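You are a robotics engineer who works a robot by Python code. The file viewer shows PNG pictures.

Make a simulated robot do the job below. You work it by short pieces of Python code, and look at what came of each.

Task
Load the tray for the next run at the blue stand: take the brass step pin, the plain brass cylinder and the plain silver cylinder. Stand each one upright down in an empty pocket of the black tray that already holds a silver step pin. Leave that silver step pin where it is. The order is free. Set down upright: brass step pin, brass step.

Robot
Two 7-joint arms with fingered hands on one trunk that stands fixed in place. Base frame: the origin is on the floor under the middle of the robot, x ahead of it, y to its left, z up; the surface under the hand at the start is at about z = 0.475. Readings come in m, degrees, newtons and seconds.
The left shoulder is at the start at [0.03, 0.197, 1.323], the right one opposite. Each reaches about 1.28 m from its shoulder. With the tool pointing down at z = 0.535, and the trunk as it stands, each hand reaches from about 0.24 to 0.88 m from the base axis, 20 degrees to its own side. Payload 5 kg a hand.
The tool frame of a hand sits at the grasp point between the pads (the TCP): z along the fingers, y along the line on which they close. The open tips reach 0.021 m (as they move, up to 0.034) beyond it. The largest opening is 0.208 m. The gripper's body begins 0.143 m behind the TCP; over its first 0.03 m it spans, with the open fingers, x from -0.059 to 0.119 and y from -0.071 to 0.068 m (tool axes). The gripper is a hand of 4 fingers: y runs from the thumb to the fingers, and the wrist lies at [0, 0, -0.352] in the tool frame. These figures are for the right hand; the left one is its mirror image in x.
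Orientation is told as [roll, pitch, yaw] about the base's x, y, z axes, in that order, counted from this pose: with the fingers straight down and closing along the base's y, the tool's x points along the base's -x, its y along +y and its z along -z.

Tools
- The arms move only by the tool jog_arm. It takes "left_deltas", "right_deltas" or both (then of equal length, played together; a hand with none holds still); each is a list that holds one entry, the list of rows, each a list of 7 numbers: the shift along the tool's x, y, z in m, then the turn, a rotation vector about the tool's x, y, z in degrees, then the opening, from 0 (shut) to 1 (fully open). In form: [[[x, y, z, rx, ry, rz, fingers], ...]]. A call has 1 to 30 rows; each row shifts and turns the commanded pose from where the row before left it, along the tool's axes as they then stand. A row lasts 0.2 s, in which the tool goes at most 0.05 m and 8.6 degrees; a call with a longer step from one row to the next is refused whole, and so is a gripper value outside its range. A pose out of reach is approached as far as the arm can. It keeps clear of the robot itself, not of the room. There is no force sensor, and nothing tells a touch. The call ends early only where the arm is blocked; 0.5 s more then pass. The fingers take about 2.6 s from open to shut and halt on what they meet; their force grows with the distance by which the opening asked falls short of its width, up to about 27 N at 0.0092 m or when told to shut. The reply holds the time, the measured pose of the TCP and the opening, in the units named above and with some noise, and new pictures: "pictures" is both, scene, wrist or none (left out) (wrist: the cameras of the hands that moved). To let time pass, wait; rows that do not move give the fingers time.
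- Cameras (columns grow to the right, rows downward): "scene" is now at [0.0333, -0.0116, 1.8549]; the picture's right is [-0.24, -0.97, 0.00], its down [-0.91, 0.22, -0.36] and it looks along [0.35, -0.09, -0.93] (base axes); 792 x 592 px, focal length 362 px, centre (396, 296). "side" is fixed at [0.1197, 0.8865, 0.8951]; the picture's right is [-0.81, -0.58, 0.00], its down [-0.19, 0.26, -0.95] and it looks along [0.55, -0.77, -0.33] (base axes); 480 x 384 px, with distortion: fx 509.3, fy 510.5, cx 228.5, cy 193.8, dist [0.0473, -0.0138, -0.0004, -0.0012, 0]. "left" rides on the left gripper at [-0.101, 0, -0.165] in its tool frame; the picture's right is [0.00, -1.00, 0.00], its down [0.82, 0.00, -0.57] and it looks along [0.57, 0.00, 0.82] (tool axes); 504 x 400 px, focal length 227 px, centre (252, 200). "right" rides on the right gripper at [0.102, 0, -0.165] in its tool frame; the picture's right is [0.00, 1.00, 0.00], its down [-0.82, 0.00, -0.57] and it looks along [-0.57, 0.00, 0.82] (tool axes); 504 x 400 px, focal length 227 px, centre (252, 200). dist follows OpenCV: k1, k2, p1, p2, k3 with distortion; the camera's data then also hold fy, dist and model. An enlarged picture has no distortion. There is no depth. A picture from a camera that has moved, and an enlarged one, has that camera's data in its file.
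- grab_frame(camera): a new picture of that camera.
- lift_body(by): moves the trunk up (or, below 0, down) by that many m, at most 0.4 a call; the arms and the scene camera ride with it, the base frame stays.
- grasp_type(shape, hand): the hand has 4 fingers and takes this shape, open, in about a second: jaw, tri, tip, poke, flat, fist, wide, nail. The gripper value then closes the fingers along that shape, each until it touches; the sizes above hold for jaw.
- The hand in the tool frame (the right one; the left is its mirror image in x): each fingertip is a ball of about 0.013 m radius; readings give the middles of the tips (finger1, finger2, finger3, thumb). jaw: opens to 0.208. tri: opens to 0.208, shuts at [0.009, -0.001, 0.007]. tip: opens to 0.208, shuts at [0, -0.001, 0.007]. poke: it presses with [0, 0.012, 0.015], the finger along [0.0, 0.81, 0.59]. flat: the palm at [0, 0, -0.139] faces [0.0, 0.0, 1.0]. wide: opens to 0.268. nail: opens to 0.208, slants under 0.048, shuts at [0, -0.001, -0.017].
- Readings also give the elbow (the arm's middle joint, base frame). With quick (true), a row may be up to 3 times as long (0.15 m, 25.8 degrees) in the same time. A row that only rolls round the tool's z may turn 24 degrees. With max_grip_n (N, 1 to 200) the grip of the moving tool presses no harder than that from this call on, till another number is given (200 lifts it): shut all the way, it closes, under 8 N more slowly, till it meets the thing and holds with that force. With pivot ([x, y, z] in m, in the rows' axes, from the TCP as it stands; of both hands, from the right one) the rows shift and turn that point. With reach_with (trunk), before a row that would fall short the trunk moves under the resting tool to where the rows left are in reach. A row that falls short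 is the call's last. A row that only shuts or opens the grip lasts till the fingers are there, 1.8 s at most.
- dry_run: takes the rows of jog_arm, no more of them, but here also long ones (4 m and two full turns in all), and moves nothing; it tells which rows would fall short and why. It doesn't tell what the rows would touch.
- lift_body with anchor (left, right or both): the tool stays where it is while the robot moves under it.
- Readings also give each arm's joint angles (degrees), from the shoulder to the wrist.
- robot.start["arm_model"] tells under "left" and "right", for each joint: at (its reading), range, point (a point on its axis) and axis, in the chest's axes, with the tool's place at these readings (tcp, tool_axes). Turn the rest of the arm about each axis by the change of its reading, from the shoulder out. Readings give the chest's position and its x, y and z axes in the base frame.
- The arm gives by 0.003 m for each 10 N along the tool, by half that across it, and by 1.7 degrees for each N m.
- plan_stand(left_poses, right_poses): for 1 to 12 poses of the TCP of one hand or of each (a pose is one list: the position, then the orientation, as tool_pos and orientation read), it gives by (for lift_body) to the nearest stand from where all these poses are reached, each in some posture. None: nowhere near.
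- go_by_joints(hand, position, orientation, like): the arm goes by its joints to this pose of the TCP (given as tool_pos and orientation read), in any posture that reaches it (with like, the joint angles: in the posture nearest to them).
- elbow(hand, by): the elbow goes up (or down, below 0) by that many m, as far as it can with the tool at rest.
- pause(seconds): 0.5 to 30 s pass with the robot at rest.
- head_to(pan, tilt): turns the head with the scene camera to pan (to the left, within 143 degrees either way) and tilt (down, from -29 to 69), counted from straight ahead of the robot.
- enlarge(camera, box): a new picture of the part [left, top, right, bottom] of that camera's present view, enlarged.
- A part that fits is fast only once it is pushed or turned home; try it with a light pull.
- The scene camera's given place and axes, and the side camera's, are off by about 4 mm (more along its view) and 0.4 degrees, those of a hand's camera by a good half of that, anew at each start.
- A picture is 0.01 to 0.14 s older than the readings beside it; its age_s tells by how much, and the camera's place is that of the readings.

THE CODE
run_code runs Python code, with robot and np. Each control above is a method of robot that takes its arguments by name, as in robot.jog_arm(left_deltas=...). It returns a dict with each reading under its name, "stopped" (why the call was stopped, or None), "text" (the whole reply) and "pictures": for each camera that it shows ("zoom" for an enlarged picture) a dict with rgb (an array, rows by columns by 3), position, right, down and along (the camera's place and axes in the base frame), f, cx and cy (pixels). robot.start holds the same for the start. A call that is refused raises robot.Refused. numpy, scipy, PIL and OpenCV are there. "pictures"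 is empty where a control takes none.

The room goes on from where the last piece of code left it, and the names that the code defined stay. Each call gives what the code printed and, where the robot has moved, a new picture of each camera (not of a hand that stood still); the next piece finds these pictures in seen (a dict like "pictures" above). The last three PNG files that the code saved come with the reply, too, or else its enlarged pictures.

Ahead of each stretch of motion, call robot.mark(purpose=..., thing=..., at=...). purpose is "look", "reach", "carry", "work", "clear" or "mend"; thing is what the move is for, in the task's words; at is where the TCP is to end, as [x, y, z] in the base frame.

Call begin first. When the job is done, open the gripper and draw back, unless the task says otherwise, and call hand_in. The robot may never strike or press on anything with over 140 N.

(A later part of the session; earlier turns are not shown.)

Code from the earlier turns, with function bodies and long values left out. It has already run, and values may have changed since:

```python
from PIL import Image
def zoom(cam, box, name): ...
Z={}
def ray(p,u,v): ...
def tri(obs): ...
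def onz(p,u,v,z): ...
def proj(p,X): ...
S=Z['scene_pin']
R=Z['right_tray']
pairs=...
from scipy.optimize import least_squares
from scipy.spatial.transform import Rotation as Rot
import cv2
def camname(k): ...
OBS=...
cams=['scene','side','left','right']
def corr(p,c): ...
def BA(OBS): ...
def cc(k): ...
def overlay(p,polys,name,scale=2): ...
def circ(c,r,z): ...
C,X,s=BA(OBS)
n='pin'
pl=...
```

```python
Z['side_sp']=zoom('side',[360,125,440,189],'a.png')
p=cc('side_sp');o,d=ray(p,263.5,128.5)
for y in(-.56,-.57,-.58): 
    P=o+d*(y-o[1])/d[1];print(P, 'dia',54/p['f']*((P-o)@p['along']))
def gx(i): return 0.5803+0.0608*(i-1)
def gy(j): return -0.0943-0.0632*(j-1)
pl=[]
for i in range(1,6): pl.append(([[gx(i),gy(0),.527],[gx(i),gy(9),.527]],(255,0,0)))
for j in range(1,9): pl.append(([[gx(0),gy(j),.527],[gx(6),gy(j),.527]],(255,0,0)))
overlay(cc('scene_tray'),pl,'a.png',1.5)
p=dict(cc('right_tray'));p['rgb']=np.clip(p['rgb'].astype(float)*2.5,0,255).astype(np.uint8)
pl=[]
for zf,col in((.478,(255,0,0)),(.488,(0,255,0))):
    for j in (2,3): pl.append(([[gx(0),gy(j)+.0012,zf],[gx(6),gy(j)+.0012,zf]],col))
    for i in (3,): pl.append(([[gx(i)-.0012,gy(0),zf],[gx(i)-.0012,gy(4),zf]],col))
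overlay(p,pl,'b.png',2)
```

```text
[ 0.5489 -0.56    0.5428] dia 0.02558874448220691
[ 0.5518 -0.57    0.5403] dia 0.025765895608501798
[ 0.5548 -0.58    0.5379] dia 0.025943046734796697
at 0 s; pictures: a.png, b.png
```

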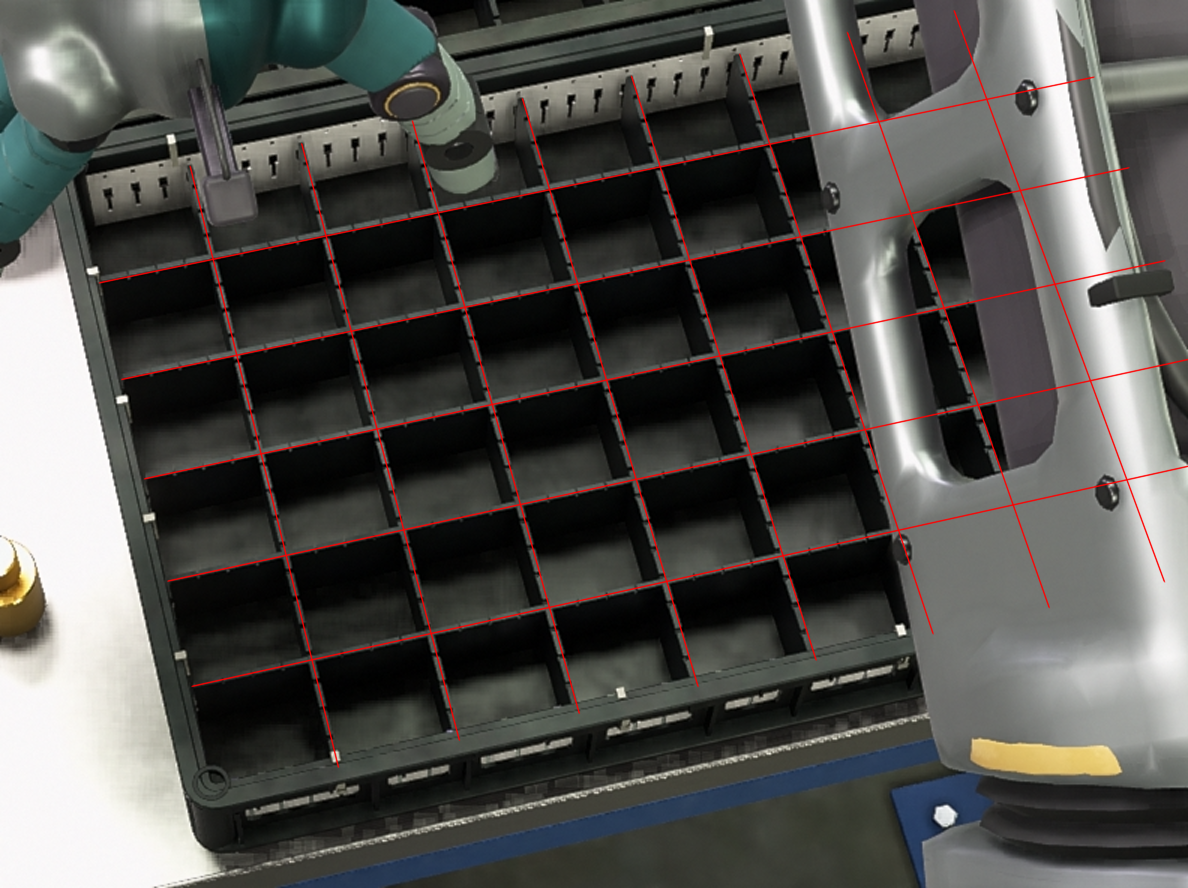

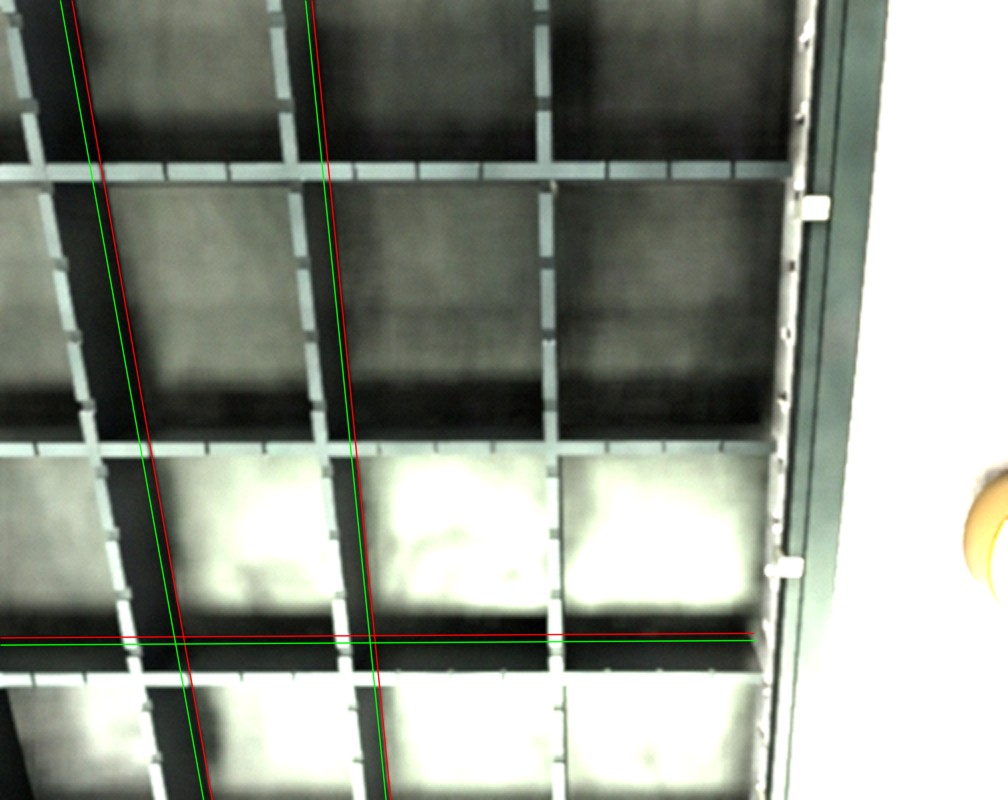

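```python
R0=np.diag([-1.,1,-1])
def Rof(o): return Rot.from_euler('xyz',o,degrees=True).as_matrix()@R0
def pocket(r,c): return np.array([gx(r)+.0304,gy(c)-.0316])
CMD={h:[np.array(robot.start[h+'_tool_pos']),Rof([0,0,0]),1.0] for h in('left','right')}
def rows_from(h,poses,start=None):
    p,Rm,g=start or CMD[h];rows=[]
    for q,Rq,gq in poses:
        rows.append([*map(float,Rm.T@(q-p)),*map(float,Rot.from_matrix(Rm.T@Rq).as_rotvec(degrees=True)),float(gq)])
        p,Rm=q,Rq
    return rows
Ry=Rof([0,0,-45])
def P3(xy,z): return np.array([xy[0],xy[1],z])
seqR=[(P3(X['pin'],.61),Ry,.25),(P3(X['pin'],.545),Ry,.25),(P3(X['pin'],.65),Ry,.25),(P3(pocket(2,3),.65),Ry,.25),(P3(pocket(2,3),.55),Ry,.25),(np.array([.58,-.42,.78]),Ry,.25)]
print(robot.dry_run(right_deltas=[rows_from('right',seqR)])['text'])
print(robot.plan_stand(left_poses=[[*P3(X['sc'],.545),0,0,-45],[*P3(X['bc'],.545),0,0,-45],[*P3(pocket(3,1),.55),0,0,-45],[*P3(pocket(1,1),.55),0,0,-45]])['text'])
st=robot.start['pictures']
print('panel handle',tri([(st['scene'],583,128),(st['side'],327,75)]))
```

```text
every row is in reach
right fingertips at the last pose, as now bent (base frame): [[0.635, -0.312, 0.772], [0.661, -0.339, 0.772], [0.687, -0.365, 0.772], [0.495, -0.505, 0.775]]
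by: None
panel handle (array([ 1.0294, -1.0809,  0.6748]), [0.0037, 0.0037])
at 0 s; pictures: scene, side
```

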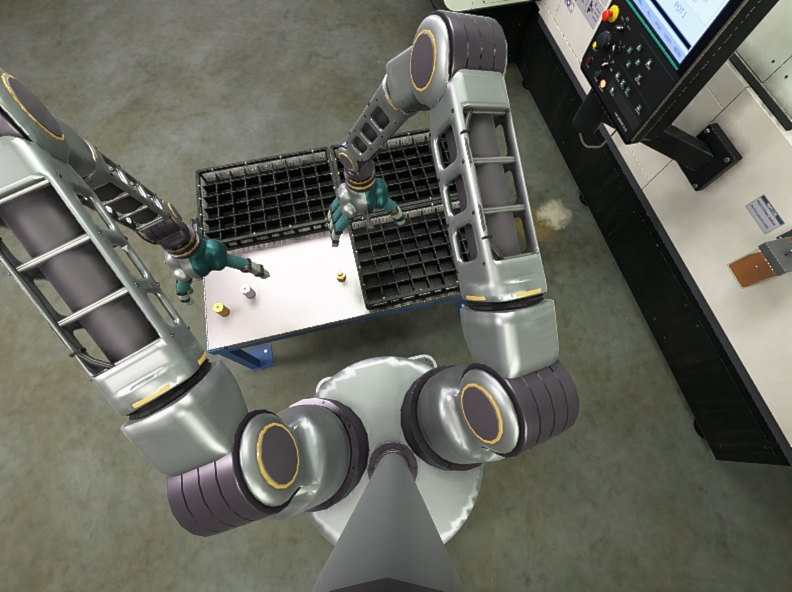

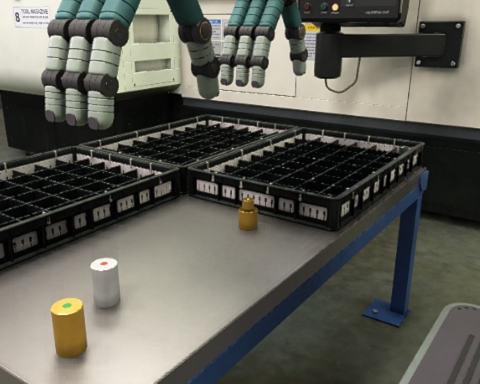

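```python
for nm,pp in [('sc',P3(X['sc'],.545)),('bc',P3(X['bc'],.545)),('p31',P3(pocket(3,1),.55)),('p11',P3(pocket(1,1),.55)),('p21',P3(pocket(2,1),.55)),('p13',P3(pocket(1,3),.55))]:
    print(nm,pp,robot.plan_stand(left_poses=[[*map(float,pp),0,0,-45]])['text'], '|R', robot.plan_stand(right_poses=[[*map(float,pp),0,0,-45]])['text'])
print(robot.plan_stand(left_poses=[[*P3(X['sc'],.545),0,0,-45],[*P3(X['bc'],.545),0,0,-45],[*P3(pocket(3,1),.55),0,0,-45],[*P3(pocket(1,1),.55),0,0,-45]],right_poses=[[.58,-.5,.78,0,0,-45]]*4)['text'])
seqL=[(P3(X['sc'],.61),Ry,.3),(P3(X['sc'],.545),Ry,.3),(P3(X['bc'],.65),Ry,.3),(P3(X['bc'],.545),Ry,.3),(P3(X['bc'],.65),Ry,.3),(P3(pocket(3,1),.65),Ry,.25),(P3(pocket(3,1),.55),Ry,.25)]
print(robot.dry_run(left_deltas=[rows_from('left',seqL)])['text'])
```

```text
sc [0.6863 0.4273 0.545 ] by: -0.1 |R by: None
bc [0.6333 0.5354 0.545 ] by: -0.1 |R by: None
p31 [ 0.7323 -0.1259  0.55  ] by: None |R by: -0.1
p11 [ 0.6107 -0.1259  0.55  ] by: None |R by: 0.0
p21 [ 0.6715 -0.1259  0.55  ] by: None |R by: -0.1
p13 [ 0.6107 -0.2523  0.55  ] by: -0.1 |R by: 0.0
by: None
left hand would fall short: row 6, 7 (row 6: the arm would meet the other arm; short by 0.164 m and 0.0 degrees; no clear posture reaches the last pose from here; it does with the tool turned by [0.0, -30.0, 0.0] degrees about the base axes; with reach_with the robot looks for a place from which the rows are in reach)
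left fingertips at the last pose, as now bent (base frame): [[0.84, -0.07, 0.544], [0.814, -0.044, 0.544], [0.788, -0.018, 0.544], [0.647, -0.211, 0.546]]
at 0 s; pictures: scene, side
```

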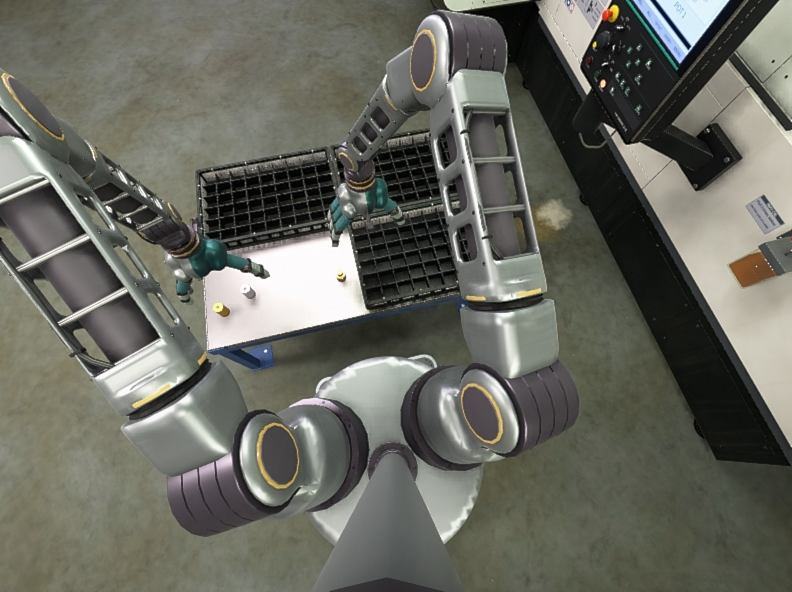

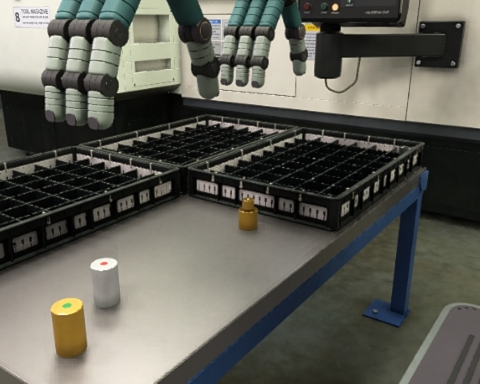

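```python
park=np.array([.56,-.47,.76])
for pk in [(3,1),(1,1),(2,1),(1,3)]:
    sR=[(P3(pocket(2,3),.65),Ry,.25)]+[(park,Ry,.25)]*3
    sL=[(P3(X['sc'],.545),Ry,.3),(P3(X['sc'],.64),Ry,.3),(P3(pocket(*pk),.64),Ry,.25),(P3(pocket(*pk),.548),Ry,.25)]
    print(pk,robot.dry_run(left_deltas=[rows_from('left',sL)],right_deltas=[rows_from('right',sR)])['text'].split('\n')[0])
```

```text
(3, 1) every row is in reach
(1, 1) every row is in reach
(2, 1) every row is in reach
(1, 3) every row is in reach
at 0 s; pictures: scene, side
```

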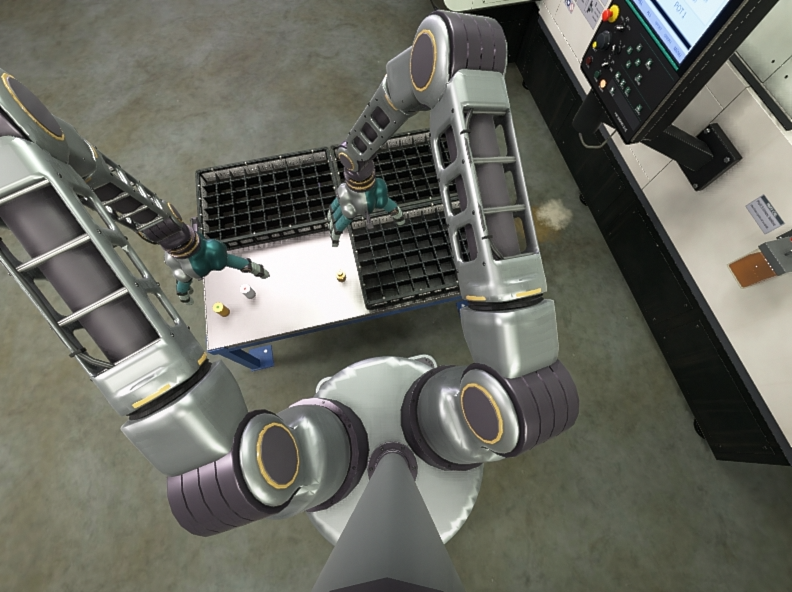

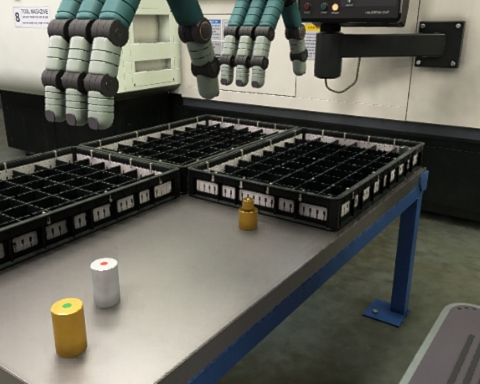

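```python
from scipy.spatial.transform import Slerp
from math import comb
def bez(ctrl,n=400):
    ctrl=np.array(ctrl);k=len(ctrl)-1;t=np.linspace(0,1,n)[:,None]
    return sum(comb(k,i)*t**i*(1-t)**(k-i)*ctrl[i] for i in range(k+1))
def path(h,ctrl,Rend=None,gend=None,n=10,rfrac=(0,.85),gfrac=(0,.8)):
    p0,Rs,g0=CMD[h]
    Rend=Rs if Rend is None else Rend; gend=g0 if gend is None else gend
    B=bez([p0]+list(ctrl));L=np.r_[0,np.cumsum(np.linalg.norm(np.diff(B,axis=0),axis=1))]
    sl=Slerp([0,1],Rot.from_matrix([Rs,Rend]));out=[]
    sm=lambda t:(lambda u:u*u*(3-2*u))(min(1,max(0,t)))
    for i in range(1,n+1):
        t=i/n;s_=sm(t)*L[-1]
        q=np.array([np.interp(s_,L,B[:,k]) for k in range(3)]) if L[-1]>1e-9 else p0
        out.append((q,sl(sm((t-rfrac[0])/(rfrac[1]-rfrac[0]))).as_matrix(),g0+(gend-g0)*min(1,max(0,(t-gfrac[0])/(gfrac[1]-gfrac[0])))))
    return out
LAST={}
def report(r,h):
    p=np.array(r[h+'_tool_pos']);Rm=Rof(r[h+'_orientation']);T=np.array(r[h+'_fingertips'])
    print('t',r['clock'],'stopped',r['stopped'],'| pos',p,'cmd',CMD[h][0],'ori',r[h+'_orientation'],'w',r[h+'_width'])
    print(' tips tool',T.tolist());print(' tips base',np.round(p+T@Rm.T,4).tolist());print(' joints',r[h+'_joint angles'],'elbow',r[h+'_elbow'],'chest',r['chest position'])
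def go(h,poses,**kw):
    rows=rows_from(h,poses);A=np.array(rows)
    assert np.linalg.norm(A[:,:3],axis=1).max()<=.05 and np.linalg.norm(A[:,3:6],axis=1).max()<=8.6,(np.linalg.norm(A[:,:3],axis=1).max(),np.linalg.norm(A[:,3:6],axis=1).max())
    r=robot.jog_arm(**{h+'_deltas':[rows]},**kw)
    CMD[h]=list(poses[-1]);LAST[h]=r;report(r,h)
    if r['stopped']: print(r['text'])
    return r
robot.mark(purpose='reach',thing='brass step pin',at=[float(X['pin'][0]),float(X['pin'][1]),0.545])
r=robot.grasp_type(shape='tip',hand='right');report(r,'right')
r=go('right',path('right',[P3(X['pin'],.70),P3(X['pin'],.585)],Ry,0.20,n=12,gfrac=(0,.1)))
```

```text
t 0.9 stopped None | pos [ 0.6962 -0.08    0.7837] cmd [ 0.6974 -0.0802  0.7833] ori [-0.1, 0.1, 0.1] w 0.2078
 tips tool [[0.0363, 0.1629, -0.0181], [-0.0001, 0.1157, 0.0083], [-0.0374, 0.1633, -0.0182], [0.0004, -0.1201, 0.0061]]
 tips base [[0.6596, 0.0829, 0.8016], [0.6961, 0.0357, 0.7752], [0.7333, 0.0834, 0.8015], [0.696, -0.2001, 0.7778]]
 joints [-6.3, 63.4, -3.1, 92.9, -36.0, 30.3, -52.8] elbow [0.476, -0.2129, 1.5047] chest [0.0066, 0.0001, 1.3204]
t 4.6 stopped None | pos [0.6714 0.0524 0.5867] cmd [0.6717 0.0535 0.585 ] ori [-0.5, -0.1, -45.0] w 0.0419
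 tips tool [[0.0363, 0.1629, -0.0181], [-0.0005, 0.0327, 0.0077], [-0.0374, 0.1633, -0.0182], [0.0004, -0.037, 0.005]]
 tips base [[0.761, 0.1934, 0.6033], [0.6948, 0.0751, 0.5787], [0.8134, 0.1416, 0.6035], [0.6449, 0.0265, 0.582]]
 joints [-18.1, 89.4, -12.5, 75.1, -17.9, 22.6, -10.7] elbow [0.4892, -0.0549, 1.3372] chest [0.0061, 0.0027, 1.3223]
at 5 s; pictures: scene, right, side
```

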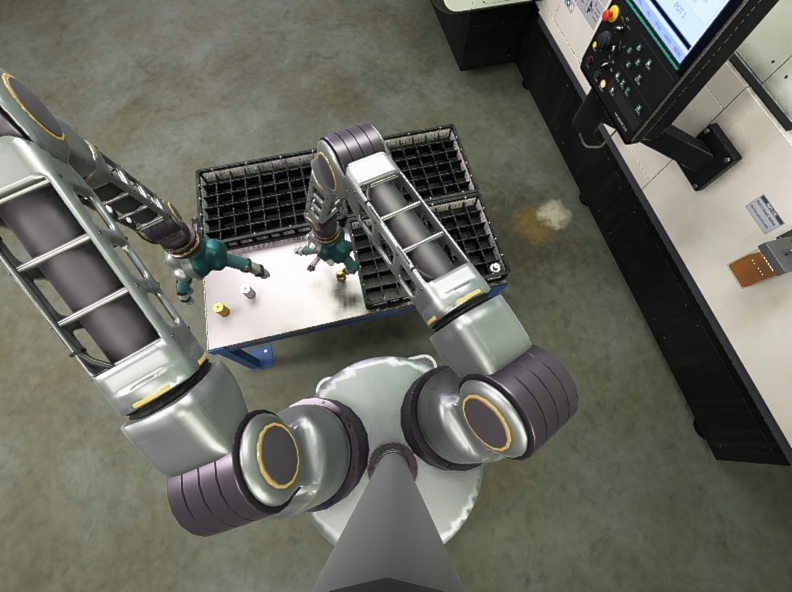

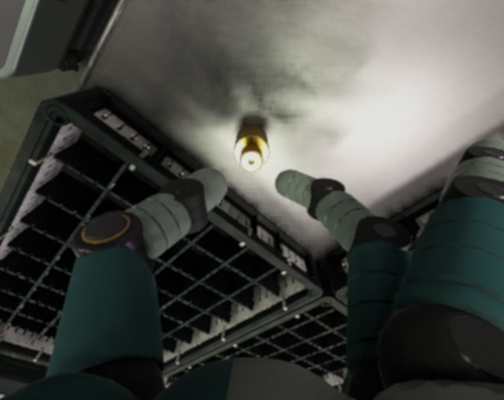

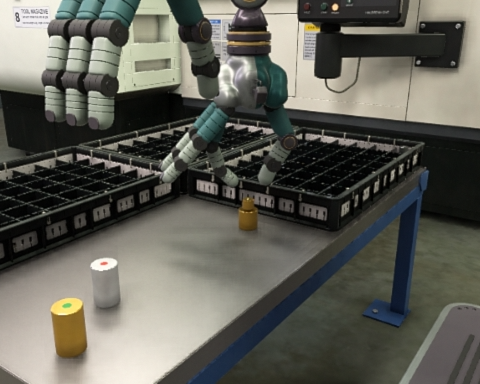

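```python
Z['side_h1']=zoom('side',[150,110,310,238],'a.png')
Z['right_h1']=zoom('right',[170,100,350,243],'b.png')
Z['scene_h1']=zoom('scene',[395,120,530,300],'c.png')
def tipsbase(r,h):
    return np.array(r[h+'_tool_pos'])+np.array(r[h+'_fingertips'])@Rof(r[h+'_orientation']).T
def ball(p,c,rad=.013):
    d=c-p['position'];d/=np.linalg.norm(d);a=np.cross(d,p['right']);a/=np.linalg.norm(a);b=np.cross(d,a)
    t=np.linspace(0,2*np.pi,50)[:,None];return c+rad*(np.cos(t)*a+np.sin(t)*b)
T=tipsbase(LAST['right'],'right')
for k,f in(('side_h1','a.png'),('right_h1','b.png')):
    p=cc(k)
    overlay(p,[(ball(p,t),(255,0,0)) for t in T]+[(circ(X['pin'],.012,X['pin'][2]),(0,0,255)),(circ(X['pin'],.02,.515),(0,0,255))],f)
```

```text
at 5 s; pictures: c.png, a.png, b.png
```

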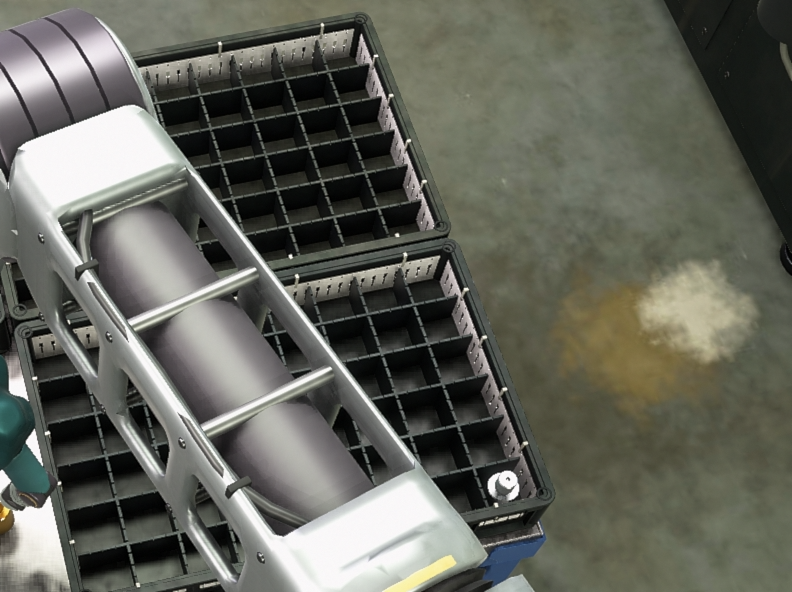

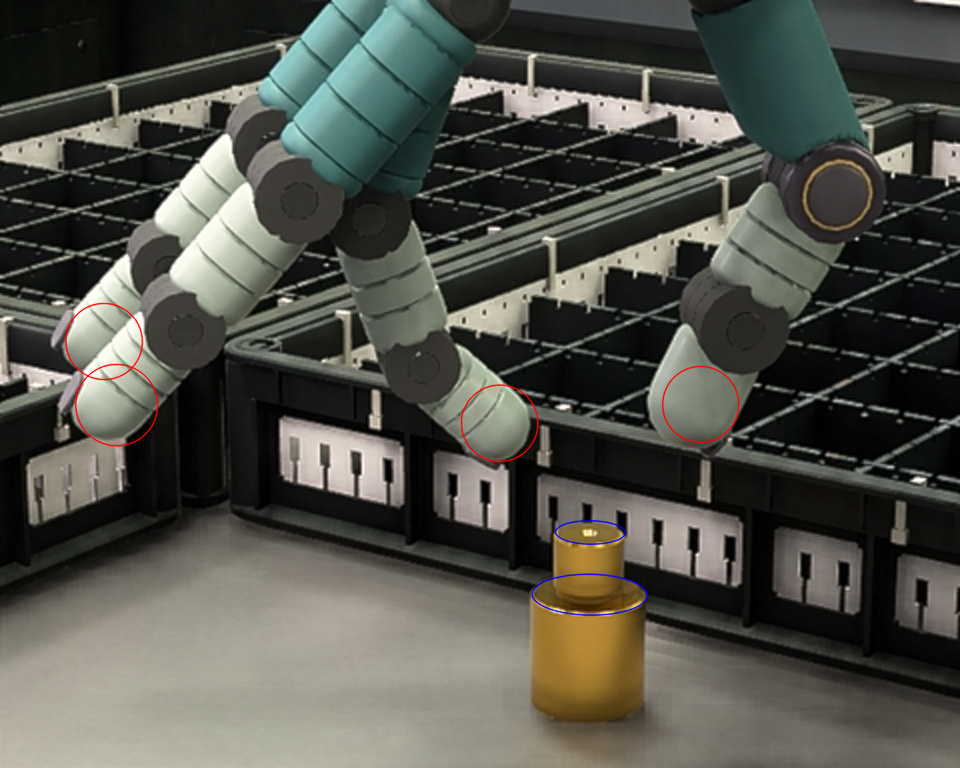

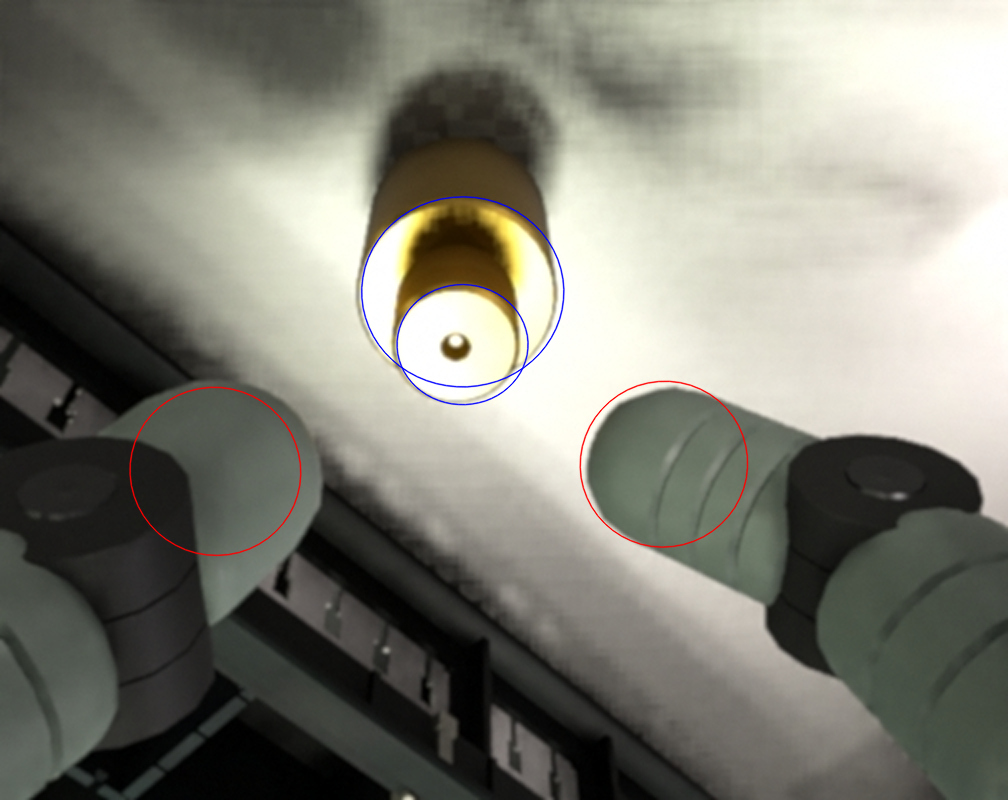

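```python
def off(h): return CMD[h][0]-np.array(LAST[h][h+'_tool_pos'])
tgt=CMD['right'][0].copy(); tgt[2]=0.538+off('right')[2]*0.7
ps=path('right',[tgt],n=5)
r=go('right',ps)
```

```text
t 6.1 stopped None | pos [0.6702 0.052  0.5372] cmd [0.6717 0.0535 0.5368] ori [-0.1, 0.1, -45.0] w 0.0425
 tips tool [[0.0363, 0.1629, -0.0181], [-0.0005, 0.0327, 0.0077], [-0.0374, 0.1633, -0.0182], [0.0004, -0.037, 0.005]]
 tips base [[0.7598, 0.1929, 0.5551], [0.6937, 0.0748, 0.5294], [0.8122, 0.141, 0.555], [0.6437, 0.0261, 0.5323]]
 joints [-16.2, 95.0, -12.4, 69.1, -18.1, 22.5, -11.2] elbow [0.4856, -0.0537, 1.2864] chest [0.0063, 0.0028, 1.3223]
at 6 s; pictures: scene, right, side
```

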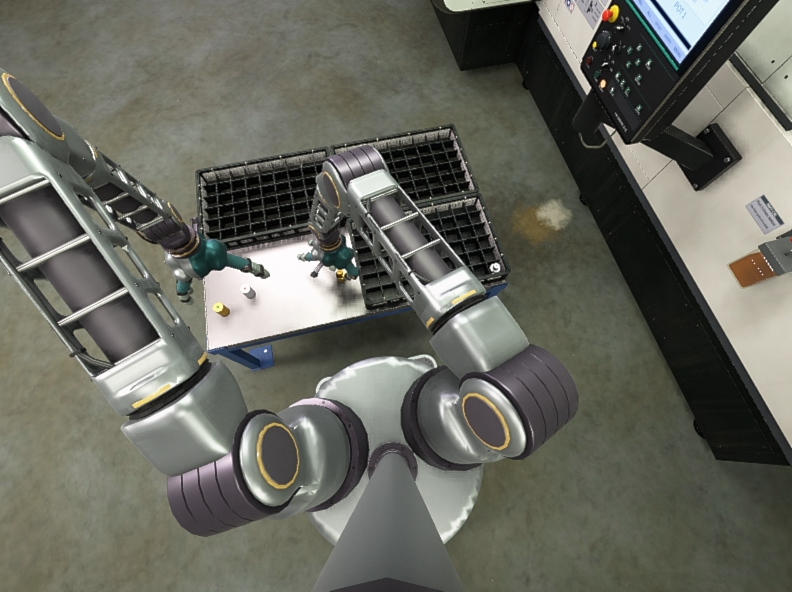

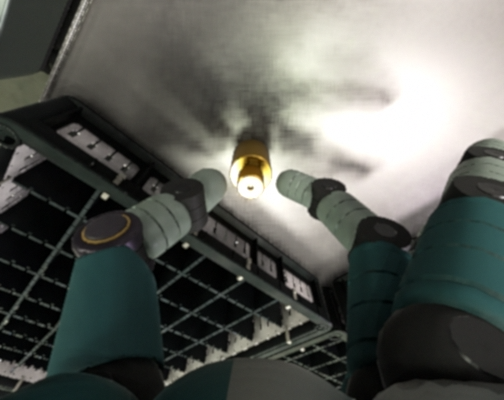

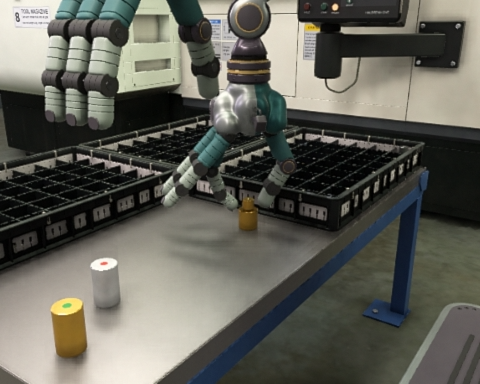

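```python
p,Rm,g=CMD['right']
r=go('right',[(p,Rm,0.0)],max_grip_n=20)
Z['side_g1']=zoom('side',[200,170,296,247],'a.png')
Z['right_g1']=zoom('right',[200,130,304,213],'b.png')
T=tipsbase(LAST['right'],'right')
for k,f in(('side_g1','a.png'),('right_g1','b.png')):
    p=cc(k)
    overlay(p,[(ball(p,T[1]),(255,0,0)),(ball(p,T[3],.015),(255,0,0))]+[(circ(X['pin'],.012,X['pin'][2]),(0,0,255)),(circ(X['pin'],.02,.515),(0,0,255)),(circ(X['pin'],.02,.475),(0,0,255))],f)
```

```text
t 7.8 stopped None | pos [0.6707 0.0538 0.5374] cmd [0.6717 0.0535 0.5368] ori [0.2, -0.1, -45.0] w 0.02
 tips tool [[0.0372, 0.1476, -0.0061], [0.0009, 0.0208, 0.0079], [-0.0365, 0.148, -0.0056], [0.0, -0.0245, 0.0053]]
 tips base [[0.7487, 0.1845, 0.544], [0.6848, 0.0692, 0.5296], [0.8011, 0.1326, 0.5436], [0.6534, 0.0365, 0.532]]
 joints [-16.3, 94.9, -12.4, 69.4, -18.1, 22.0, -11.1] elbow [0.4885, -0.0521, 1.286] chest [0.0064, 0.0028, 1.3222]
at 8 s; pictures: scene, right, side, a.png, b.png
```

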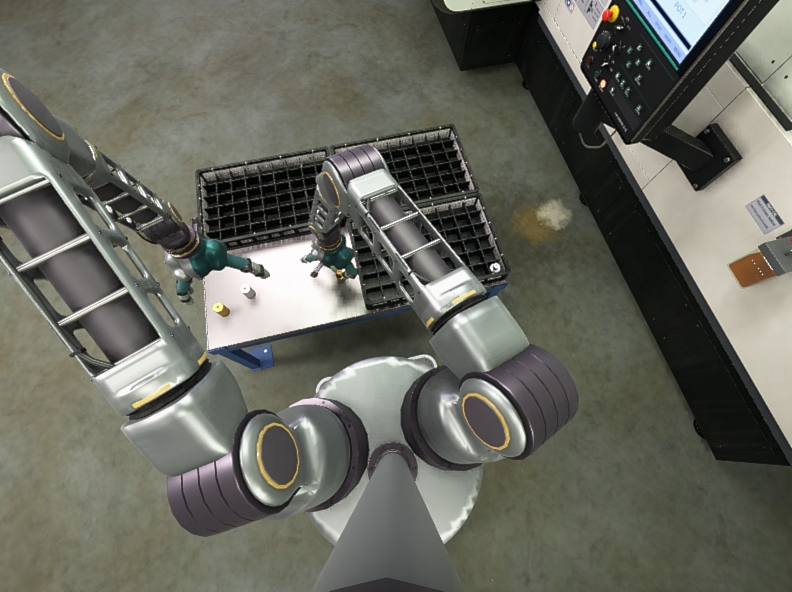

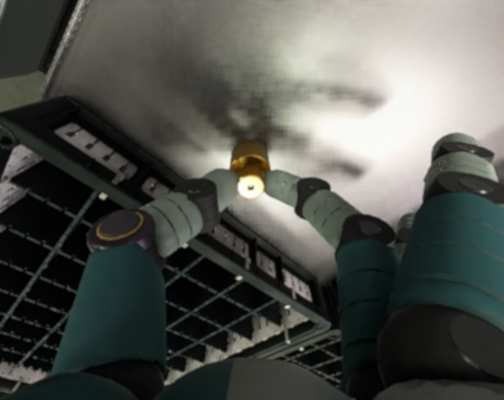

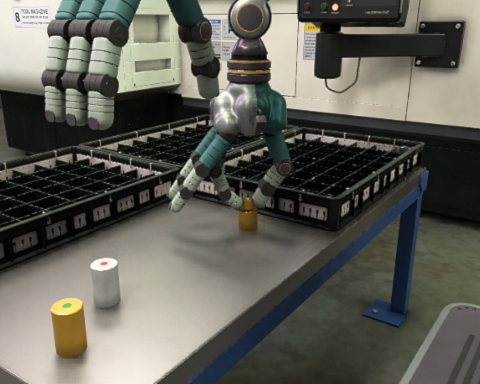

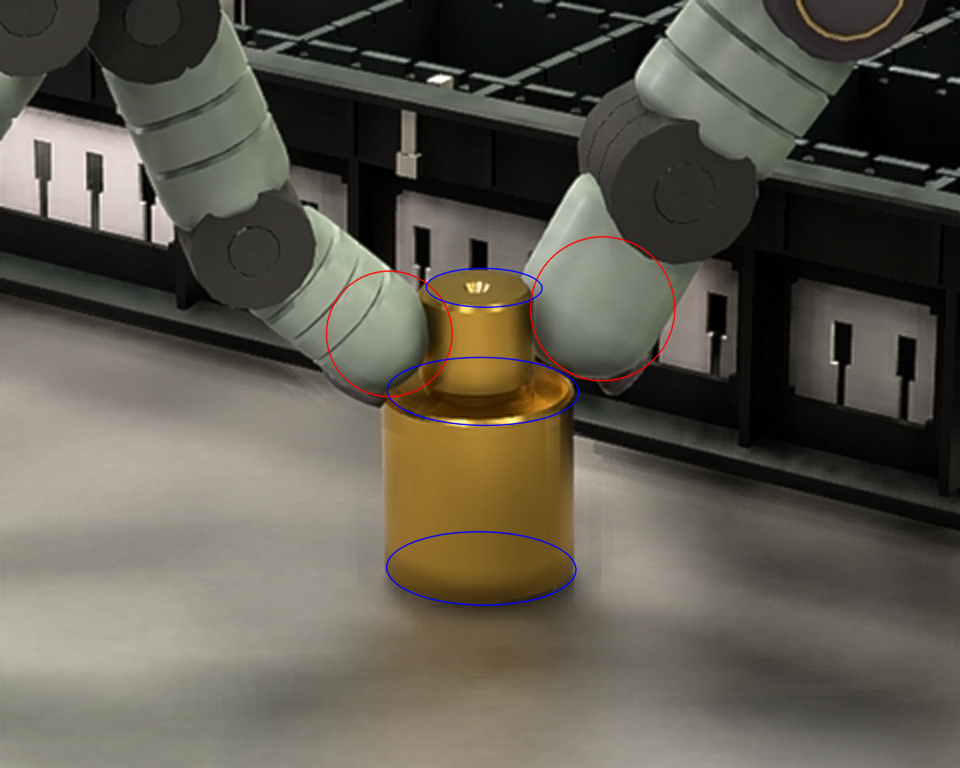

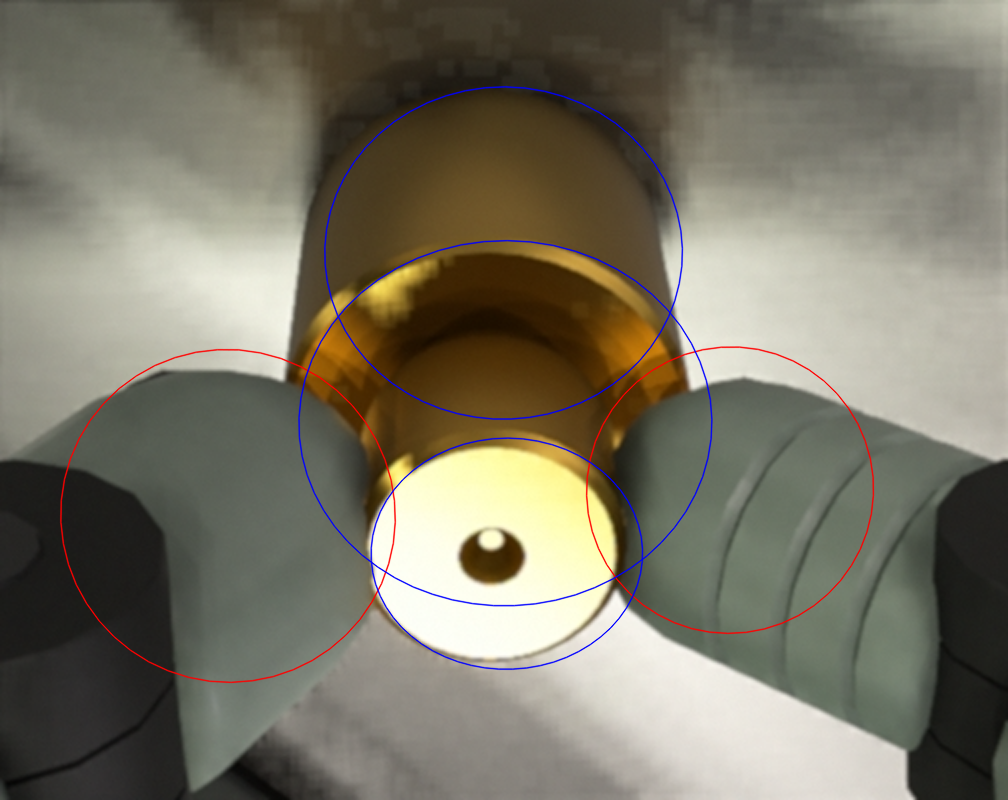

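```python
PK=pocket(1,3)
robot.mark(purpose='carry',thing='brass step pin',at=[float(PK[0]),float(PK[1]),0.543])
GR=dict(LAST['right'])
p,Rm,g=CMD['right']
r=go('right',path('right',[p+[0,0,.035]],n=4))
Z['side_g2']=zoom('side',[200,150,296,227],'a.png')
Z['right_g2']=zoom('right',[200,130,304,213],'b.png')
d=np.array(r['right_tool_pos'])-np.array(GR['right_tool_pos'])
c=X['pin']+d
for k,f in(('side_g2','a.png'),('right_g2','b.png')):
    overlay(cc(k),[(circ(c,.012,c[2]),(0,0,255)),(circ(c,.02,c[2]-.023),(0,0,255)),(circ(c,.02,c[2]-.063),(0,0,255))],f)
```

```text
t 9.1 stopped None | pos [0.6713 0.054  0.5734] cmd [0.6717 0.0535 0.5718] ori [0.0, -0.1, -45.0] w 0.0194
 tips tool [[0.0372, 0.1263, 0.0053], [-0.0006, 0.0192, 0.0083], [-0.0372, 0.1313, 0.0032], [0.0, -0.0245, 0.0053]]
 tips base [[0.7343, 0.1696, 0.568], [0.6853, 0.0671, 0.5651], [0.7905, 0.1205, 0.5703], [0.654, 0.0367, 0.5681]]
 joints [-17.7, 90.9, -12.5, 73.7, -18.0, 22.2, -10.7] elbow [0.4873, -0.0514, 1.3221] chest [0.0071, 0.0025, 1.3216]
at 9 s; pictures: scene, right, side, a.png, b.png
```

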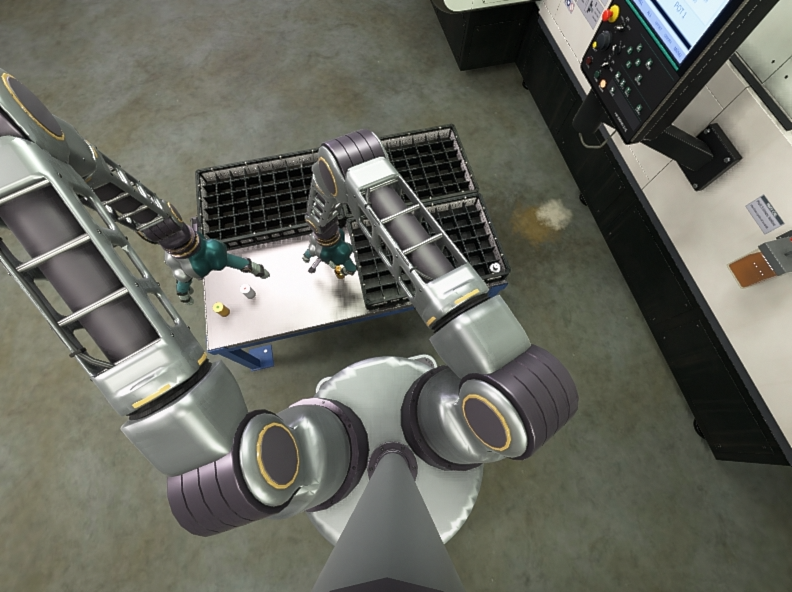

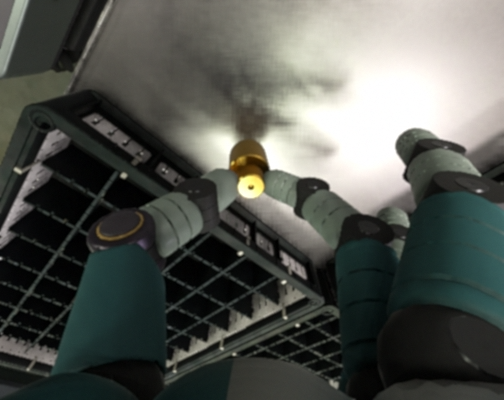

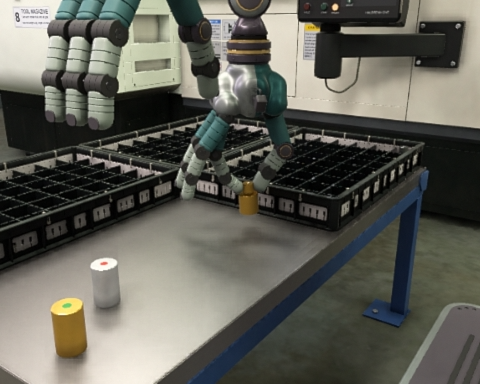

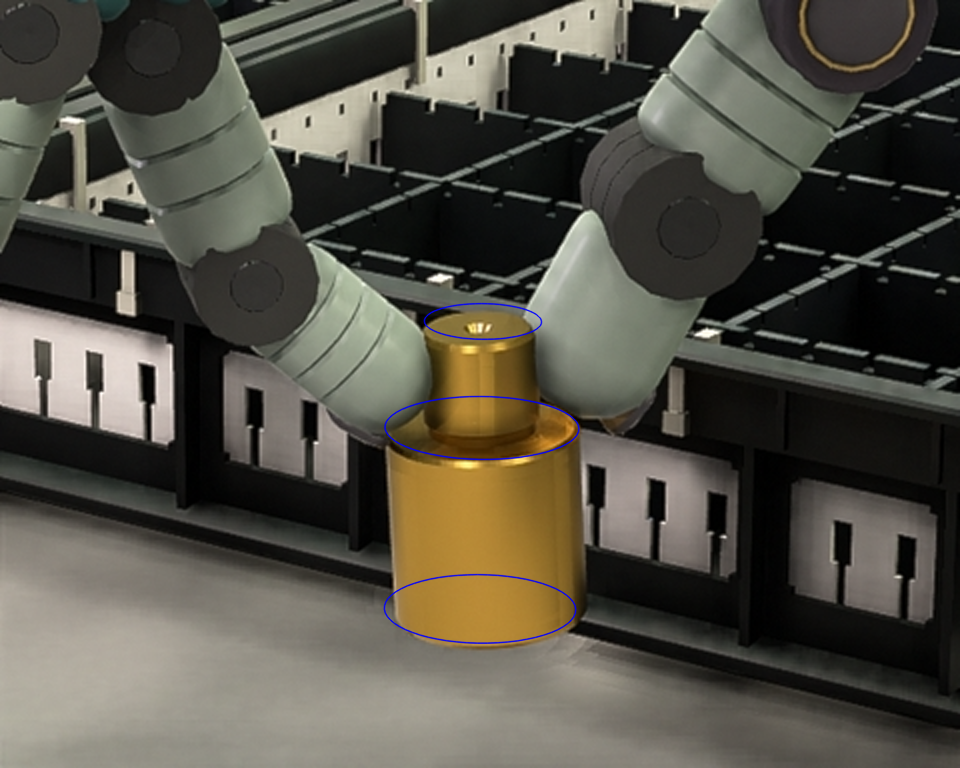

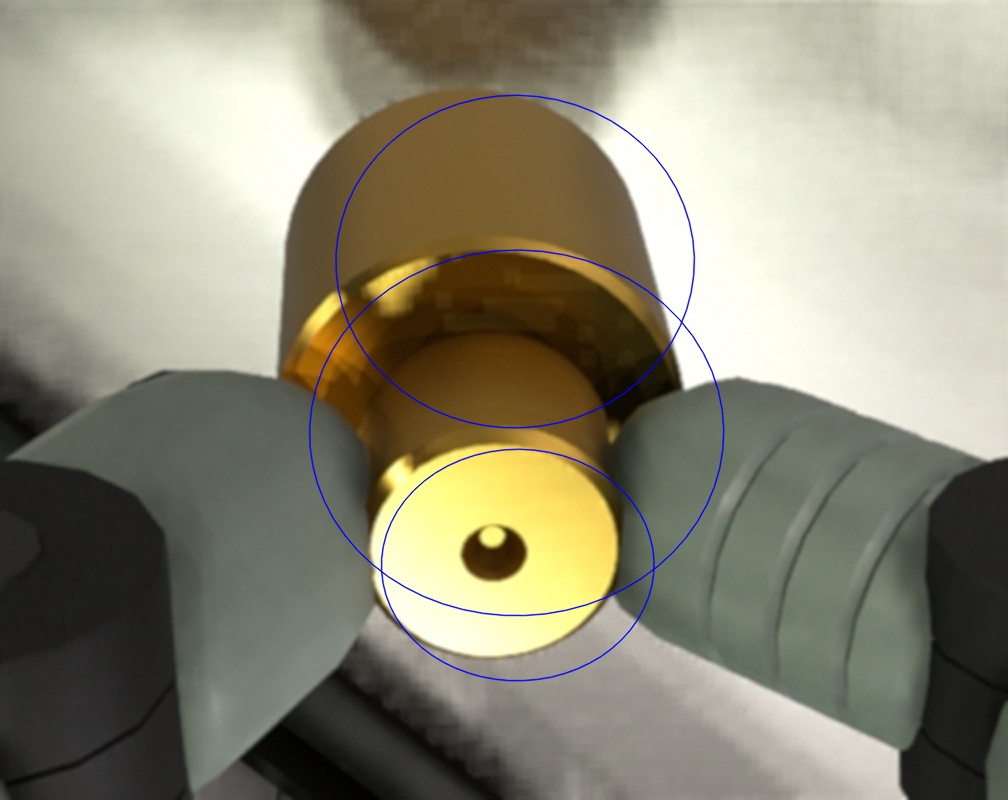

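```python
ydir=Ry[:,1]
txy=PK+0.003*ydir[:2]
p,Rm,g=CMD['right']
ps=path('right',[P3(p,.69),P3(txy,.69),P3(txy,.602)],n=15)
print(np.array([q for q,_,_ in ps]))
r=go('right',ps)
Z['side_c1']=zoom('side',[260,100,380,196],'a.png')
Z['right_c1']=zoom('right',[170,80,340,215],'b.png')
def grid(z=.527,col=(255,0,0)):
    return [([[gx(i),y,z] for y in np.linspace(gy(0),gy(6),20)],col) for i in range(1,4)]+[([[x,gy(j),z] for x in np.linspace(gx(0),gx(4),20)],col) for j in range(1,6)]
c=np.array(r['right_tool_pos'])-0.002*ydir
for k,f in(('side_c1','a.png'),('right_c1','b.png')):
    overlay(cc(k),grid()+[(circ(c,.012,c[2]),(0,0,255)),(circ(c,.02,c[2]-.023),(0,0,255)),(circ(c,.02,c[2]-.063),(0,0,255)),(circ(PK,.02,.527),(0,255,0))],f)
```

```text
[[ 0.6717  0.0533  0.5766]
 [ 0.6712  0.0509  0.5899]
 [ 0.6695  0.0419  0.6087]
 [ 0.6659  0.0233  0.6278]
 [ 0.6606 -0.0037  0.6436]
 [ 0.6543 -0.0362  0.6549]
 [ 0.6474 -0.072   0.6619]
 [ 0.6402 -0.109   0.6646]
 [ 0.6331 -0.1454  0.6632]
 [ 0.6265 -0.1794  0.6579]
 [ 0.6208 -0.2091  0.6485]
 [ 0.6163 -0.2322  0.6352]
 [ 0.6137 -0.2457  0.6196]
 [ 0.6129 -0.2499  0.6068]
 [ 0.6128 -0.2502  0.602 ]]
t 12.7 stopped None | pos [ 0.6111 -0.2501  0.605 ] cmd [ 0.6128 -0.2502  0.602 ] ori [0.0, 0.0, -45.0] w 0.0193
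 tips tool [[0.0374, 0.124, 0.0062], [-0.0006, 0.0192, 0.0083], [-0.0371, 0.1251, 0.0046], [0.0, -0.0245, 0.0053]]
 tips base [[0.6723, -0.136, 0.5988], [0.6251, -0.2369, 0.5967], [0.7258, -0.1879, 0.6004], [0.5938, -0.2674, 0.5997]]
 joints [3.6, 74.4, -16.5, 95.6, -27.5, 8.6, -25.7] elbow [0.4996, -0.2674, 1.3907] chest [0.0059, 0.0001, 1.322]
at 13 s; pictures: scene, right, side, a.png, b.png
```

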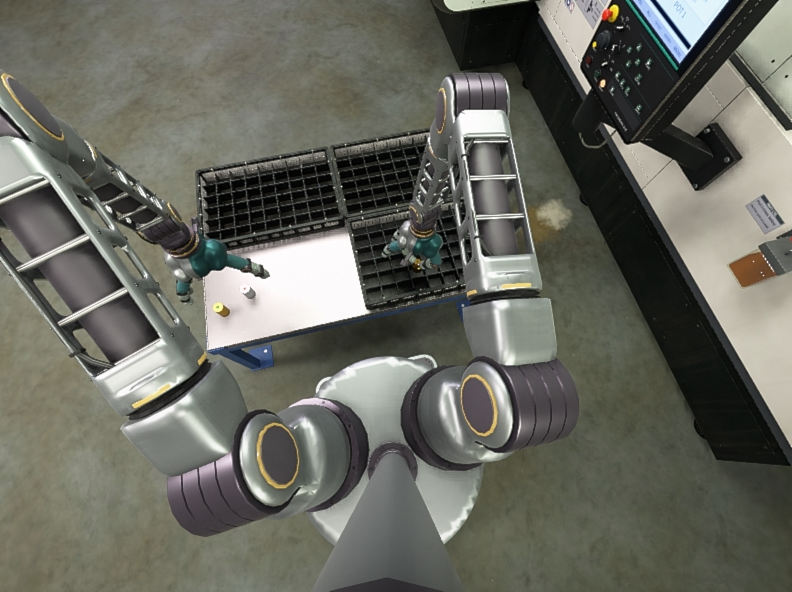

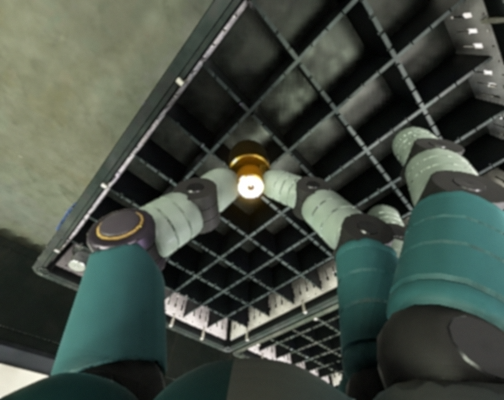

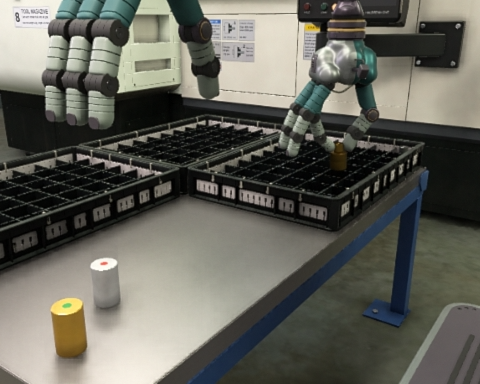

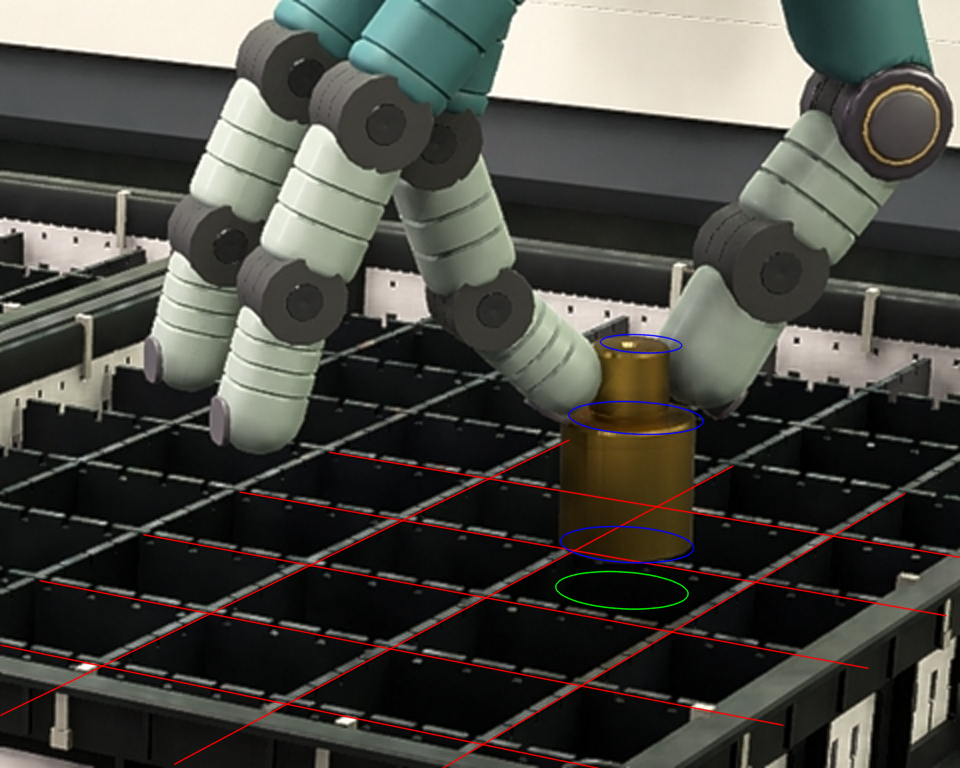

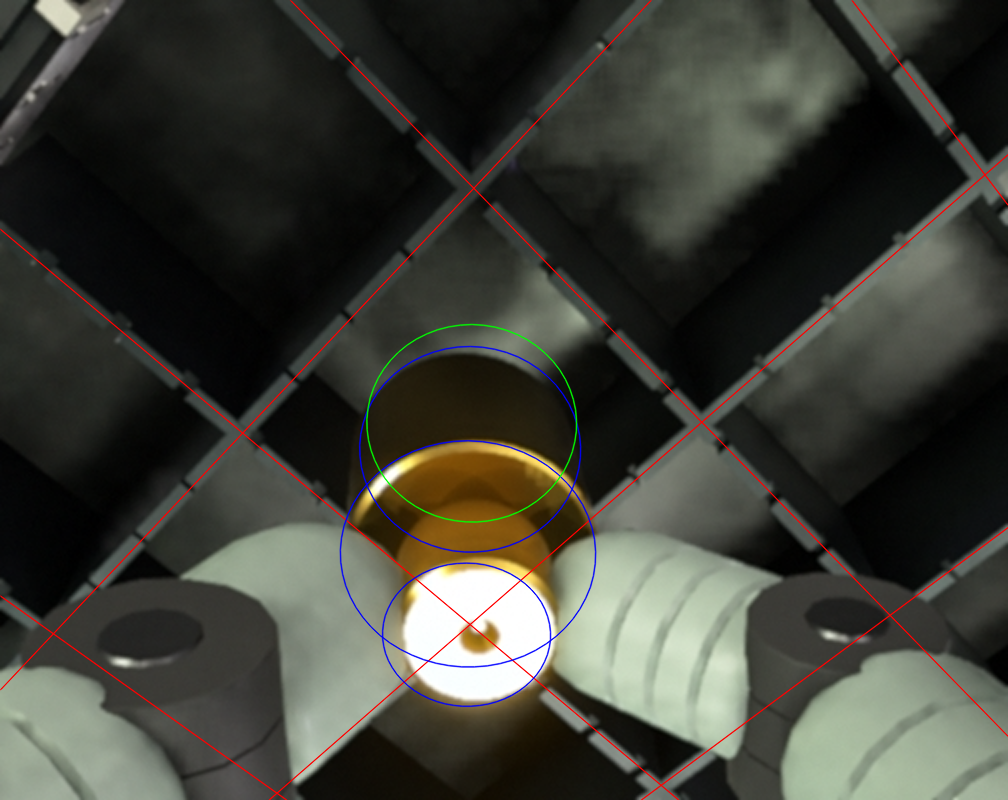

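```python
p,Rm,g=CMD['right']
r=go('right',path('right',[np.array([p[0]+.001,p[1],.5405])],n=8))
Z['side_c2']=zoom('side',[280,120,380,200],'a.png')
Z['right_c2']=zoom('right',[190,110,320,213],'b.png')
c=np.array(r['right_tool_pos'])-0.001*ydir
for k,f in(('side_c2','a.png'),('right_c2','b.png')):
    overlay(cc(k),[(circ(c,.012,c[2]),(0,0,255)),(circ(c,.02,c[2]-.023),(0,0,255))],f)
```

```text
t 14.7 stopped None | pos [ 0.6135 -0.2515  0.5434] cmd [ 0.6138 -0.2502  0.5405] ori [-0.1, 0.0, -45.0] w 0.0194
 tips tool [[0.0374, 0.124, 0.0062], [-0.0006, 0.0192, 0.0083], [-0.0371, 0.1251, 0.0046], [0.0, -0.0245, 0.0053]]
 tips base [[0.6747, -0.1374, 0.537], [0.6275, -0.2384, 0.5351], [0.7282, -0.1893, 0.5386], [0.5962, -0.2688, 0.5381]]
 joints [6.0, 81.4, -16.2, 88.5, -27.6, 8.4, -25.9] elbow [0.5047, -0.264, 1.3313] chest [0.0058, 0.0003, 1.3221]
at 15 s; pictures: scene, right, side, a.png, b.png
```

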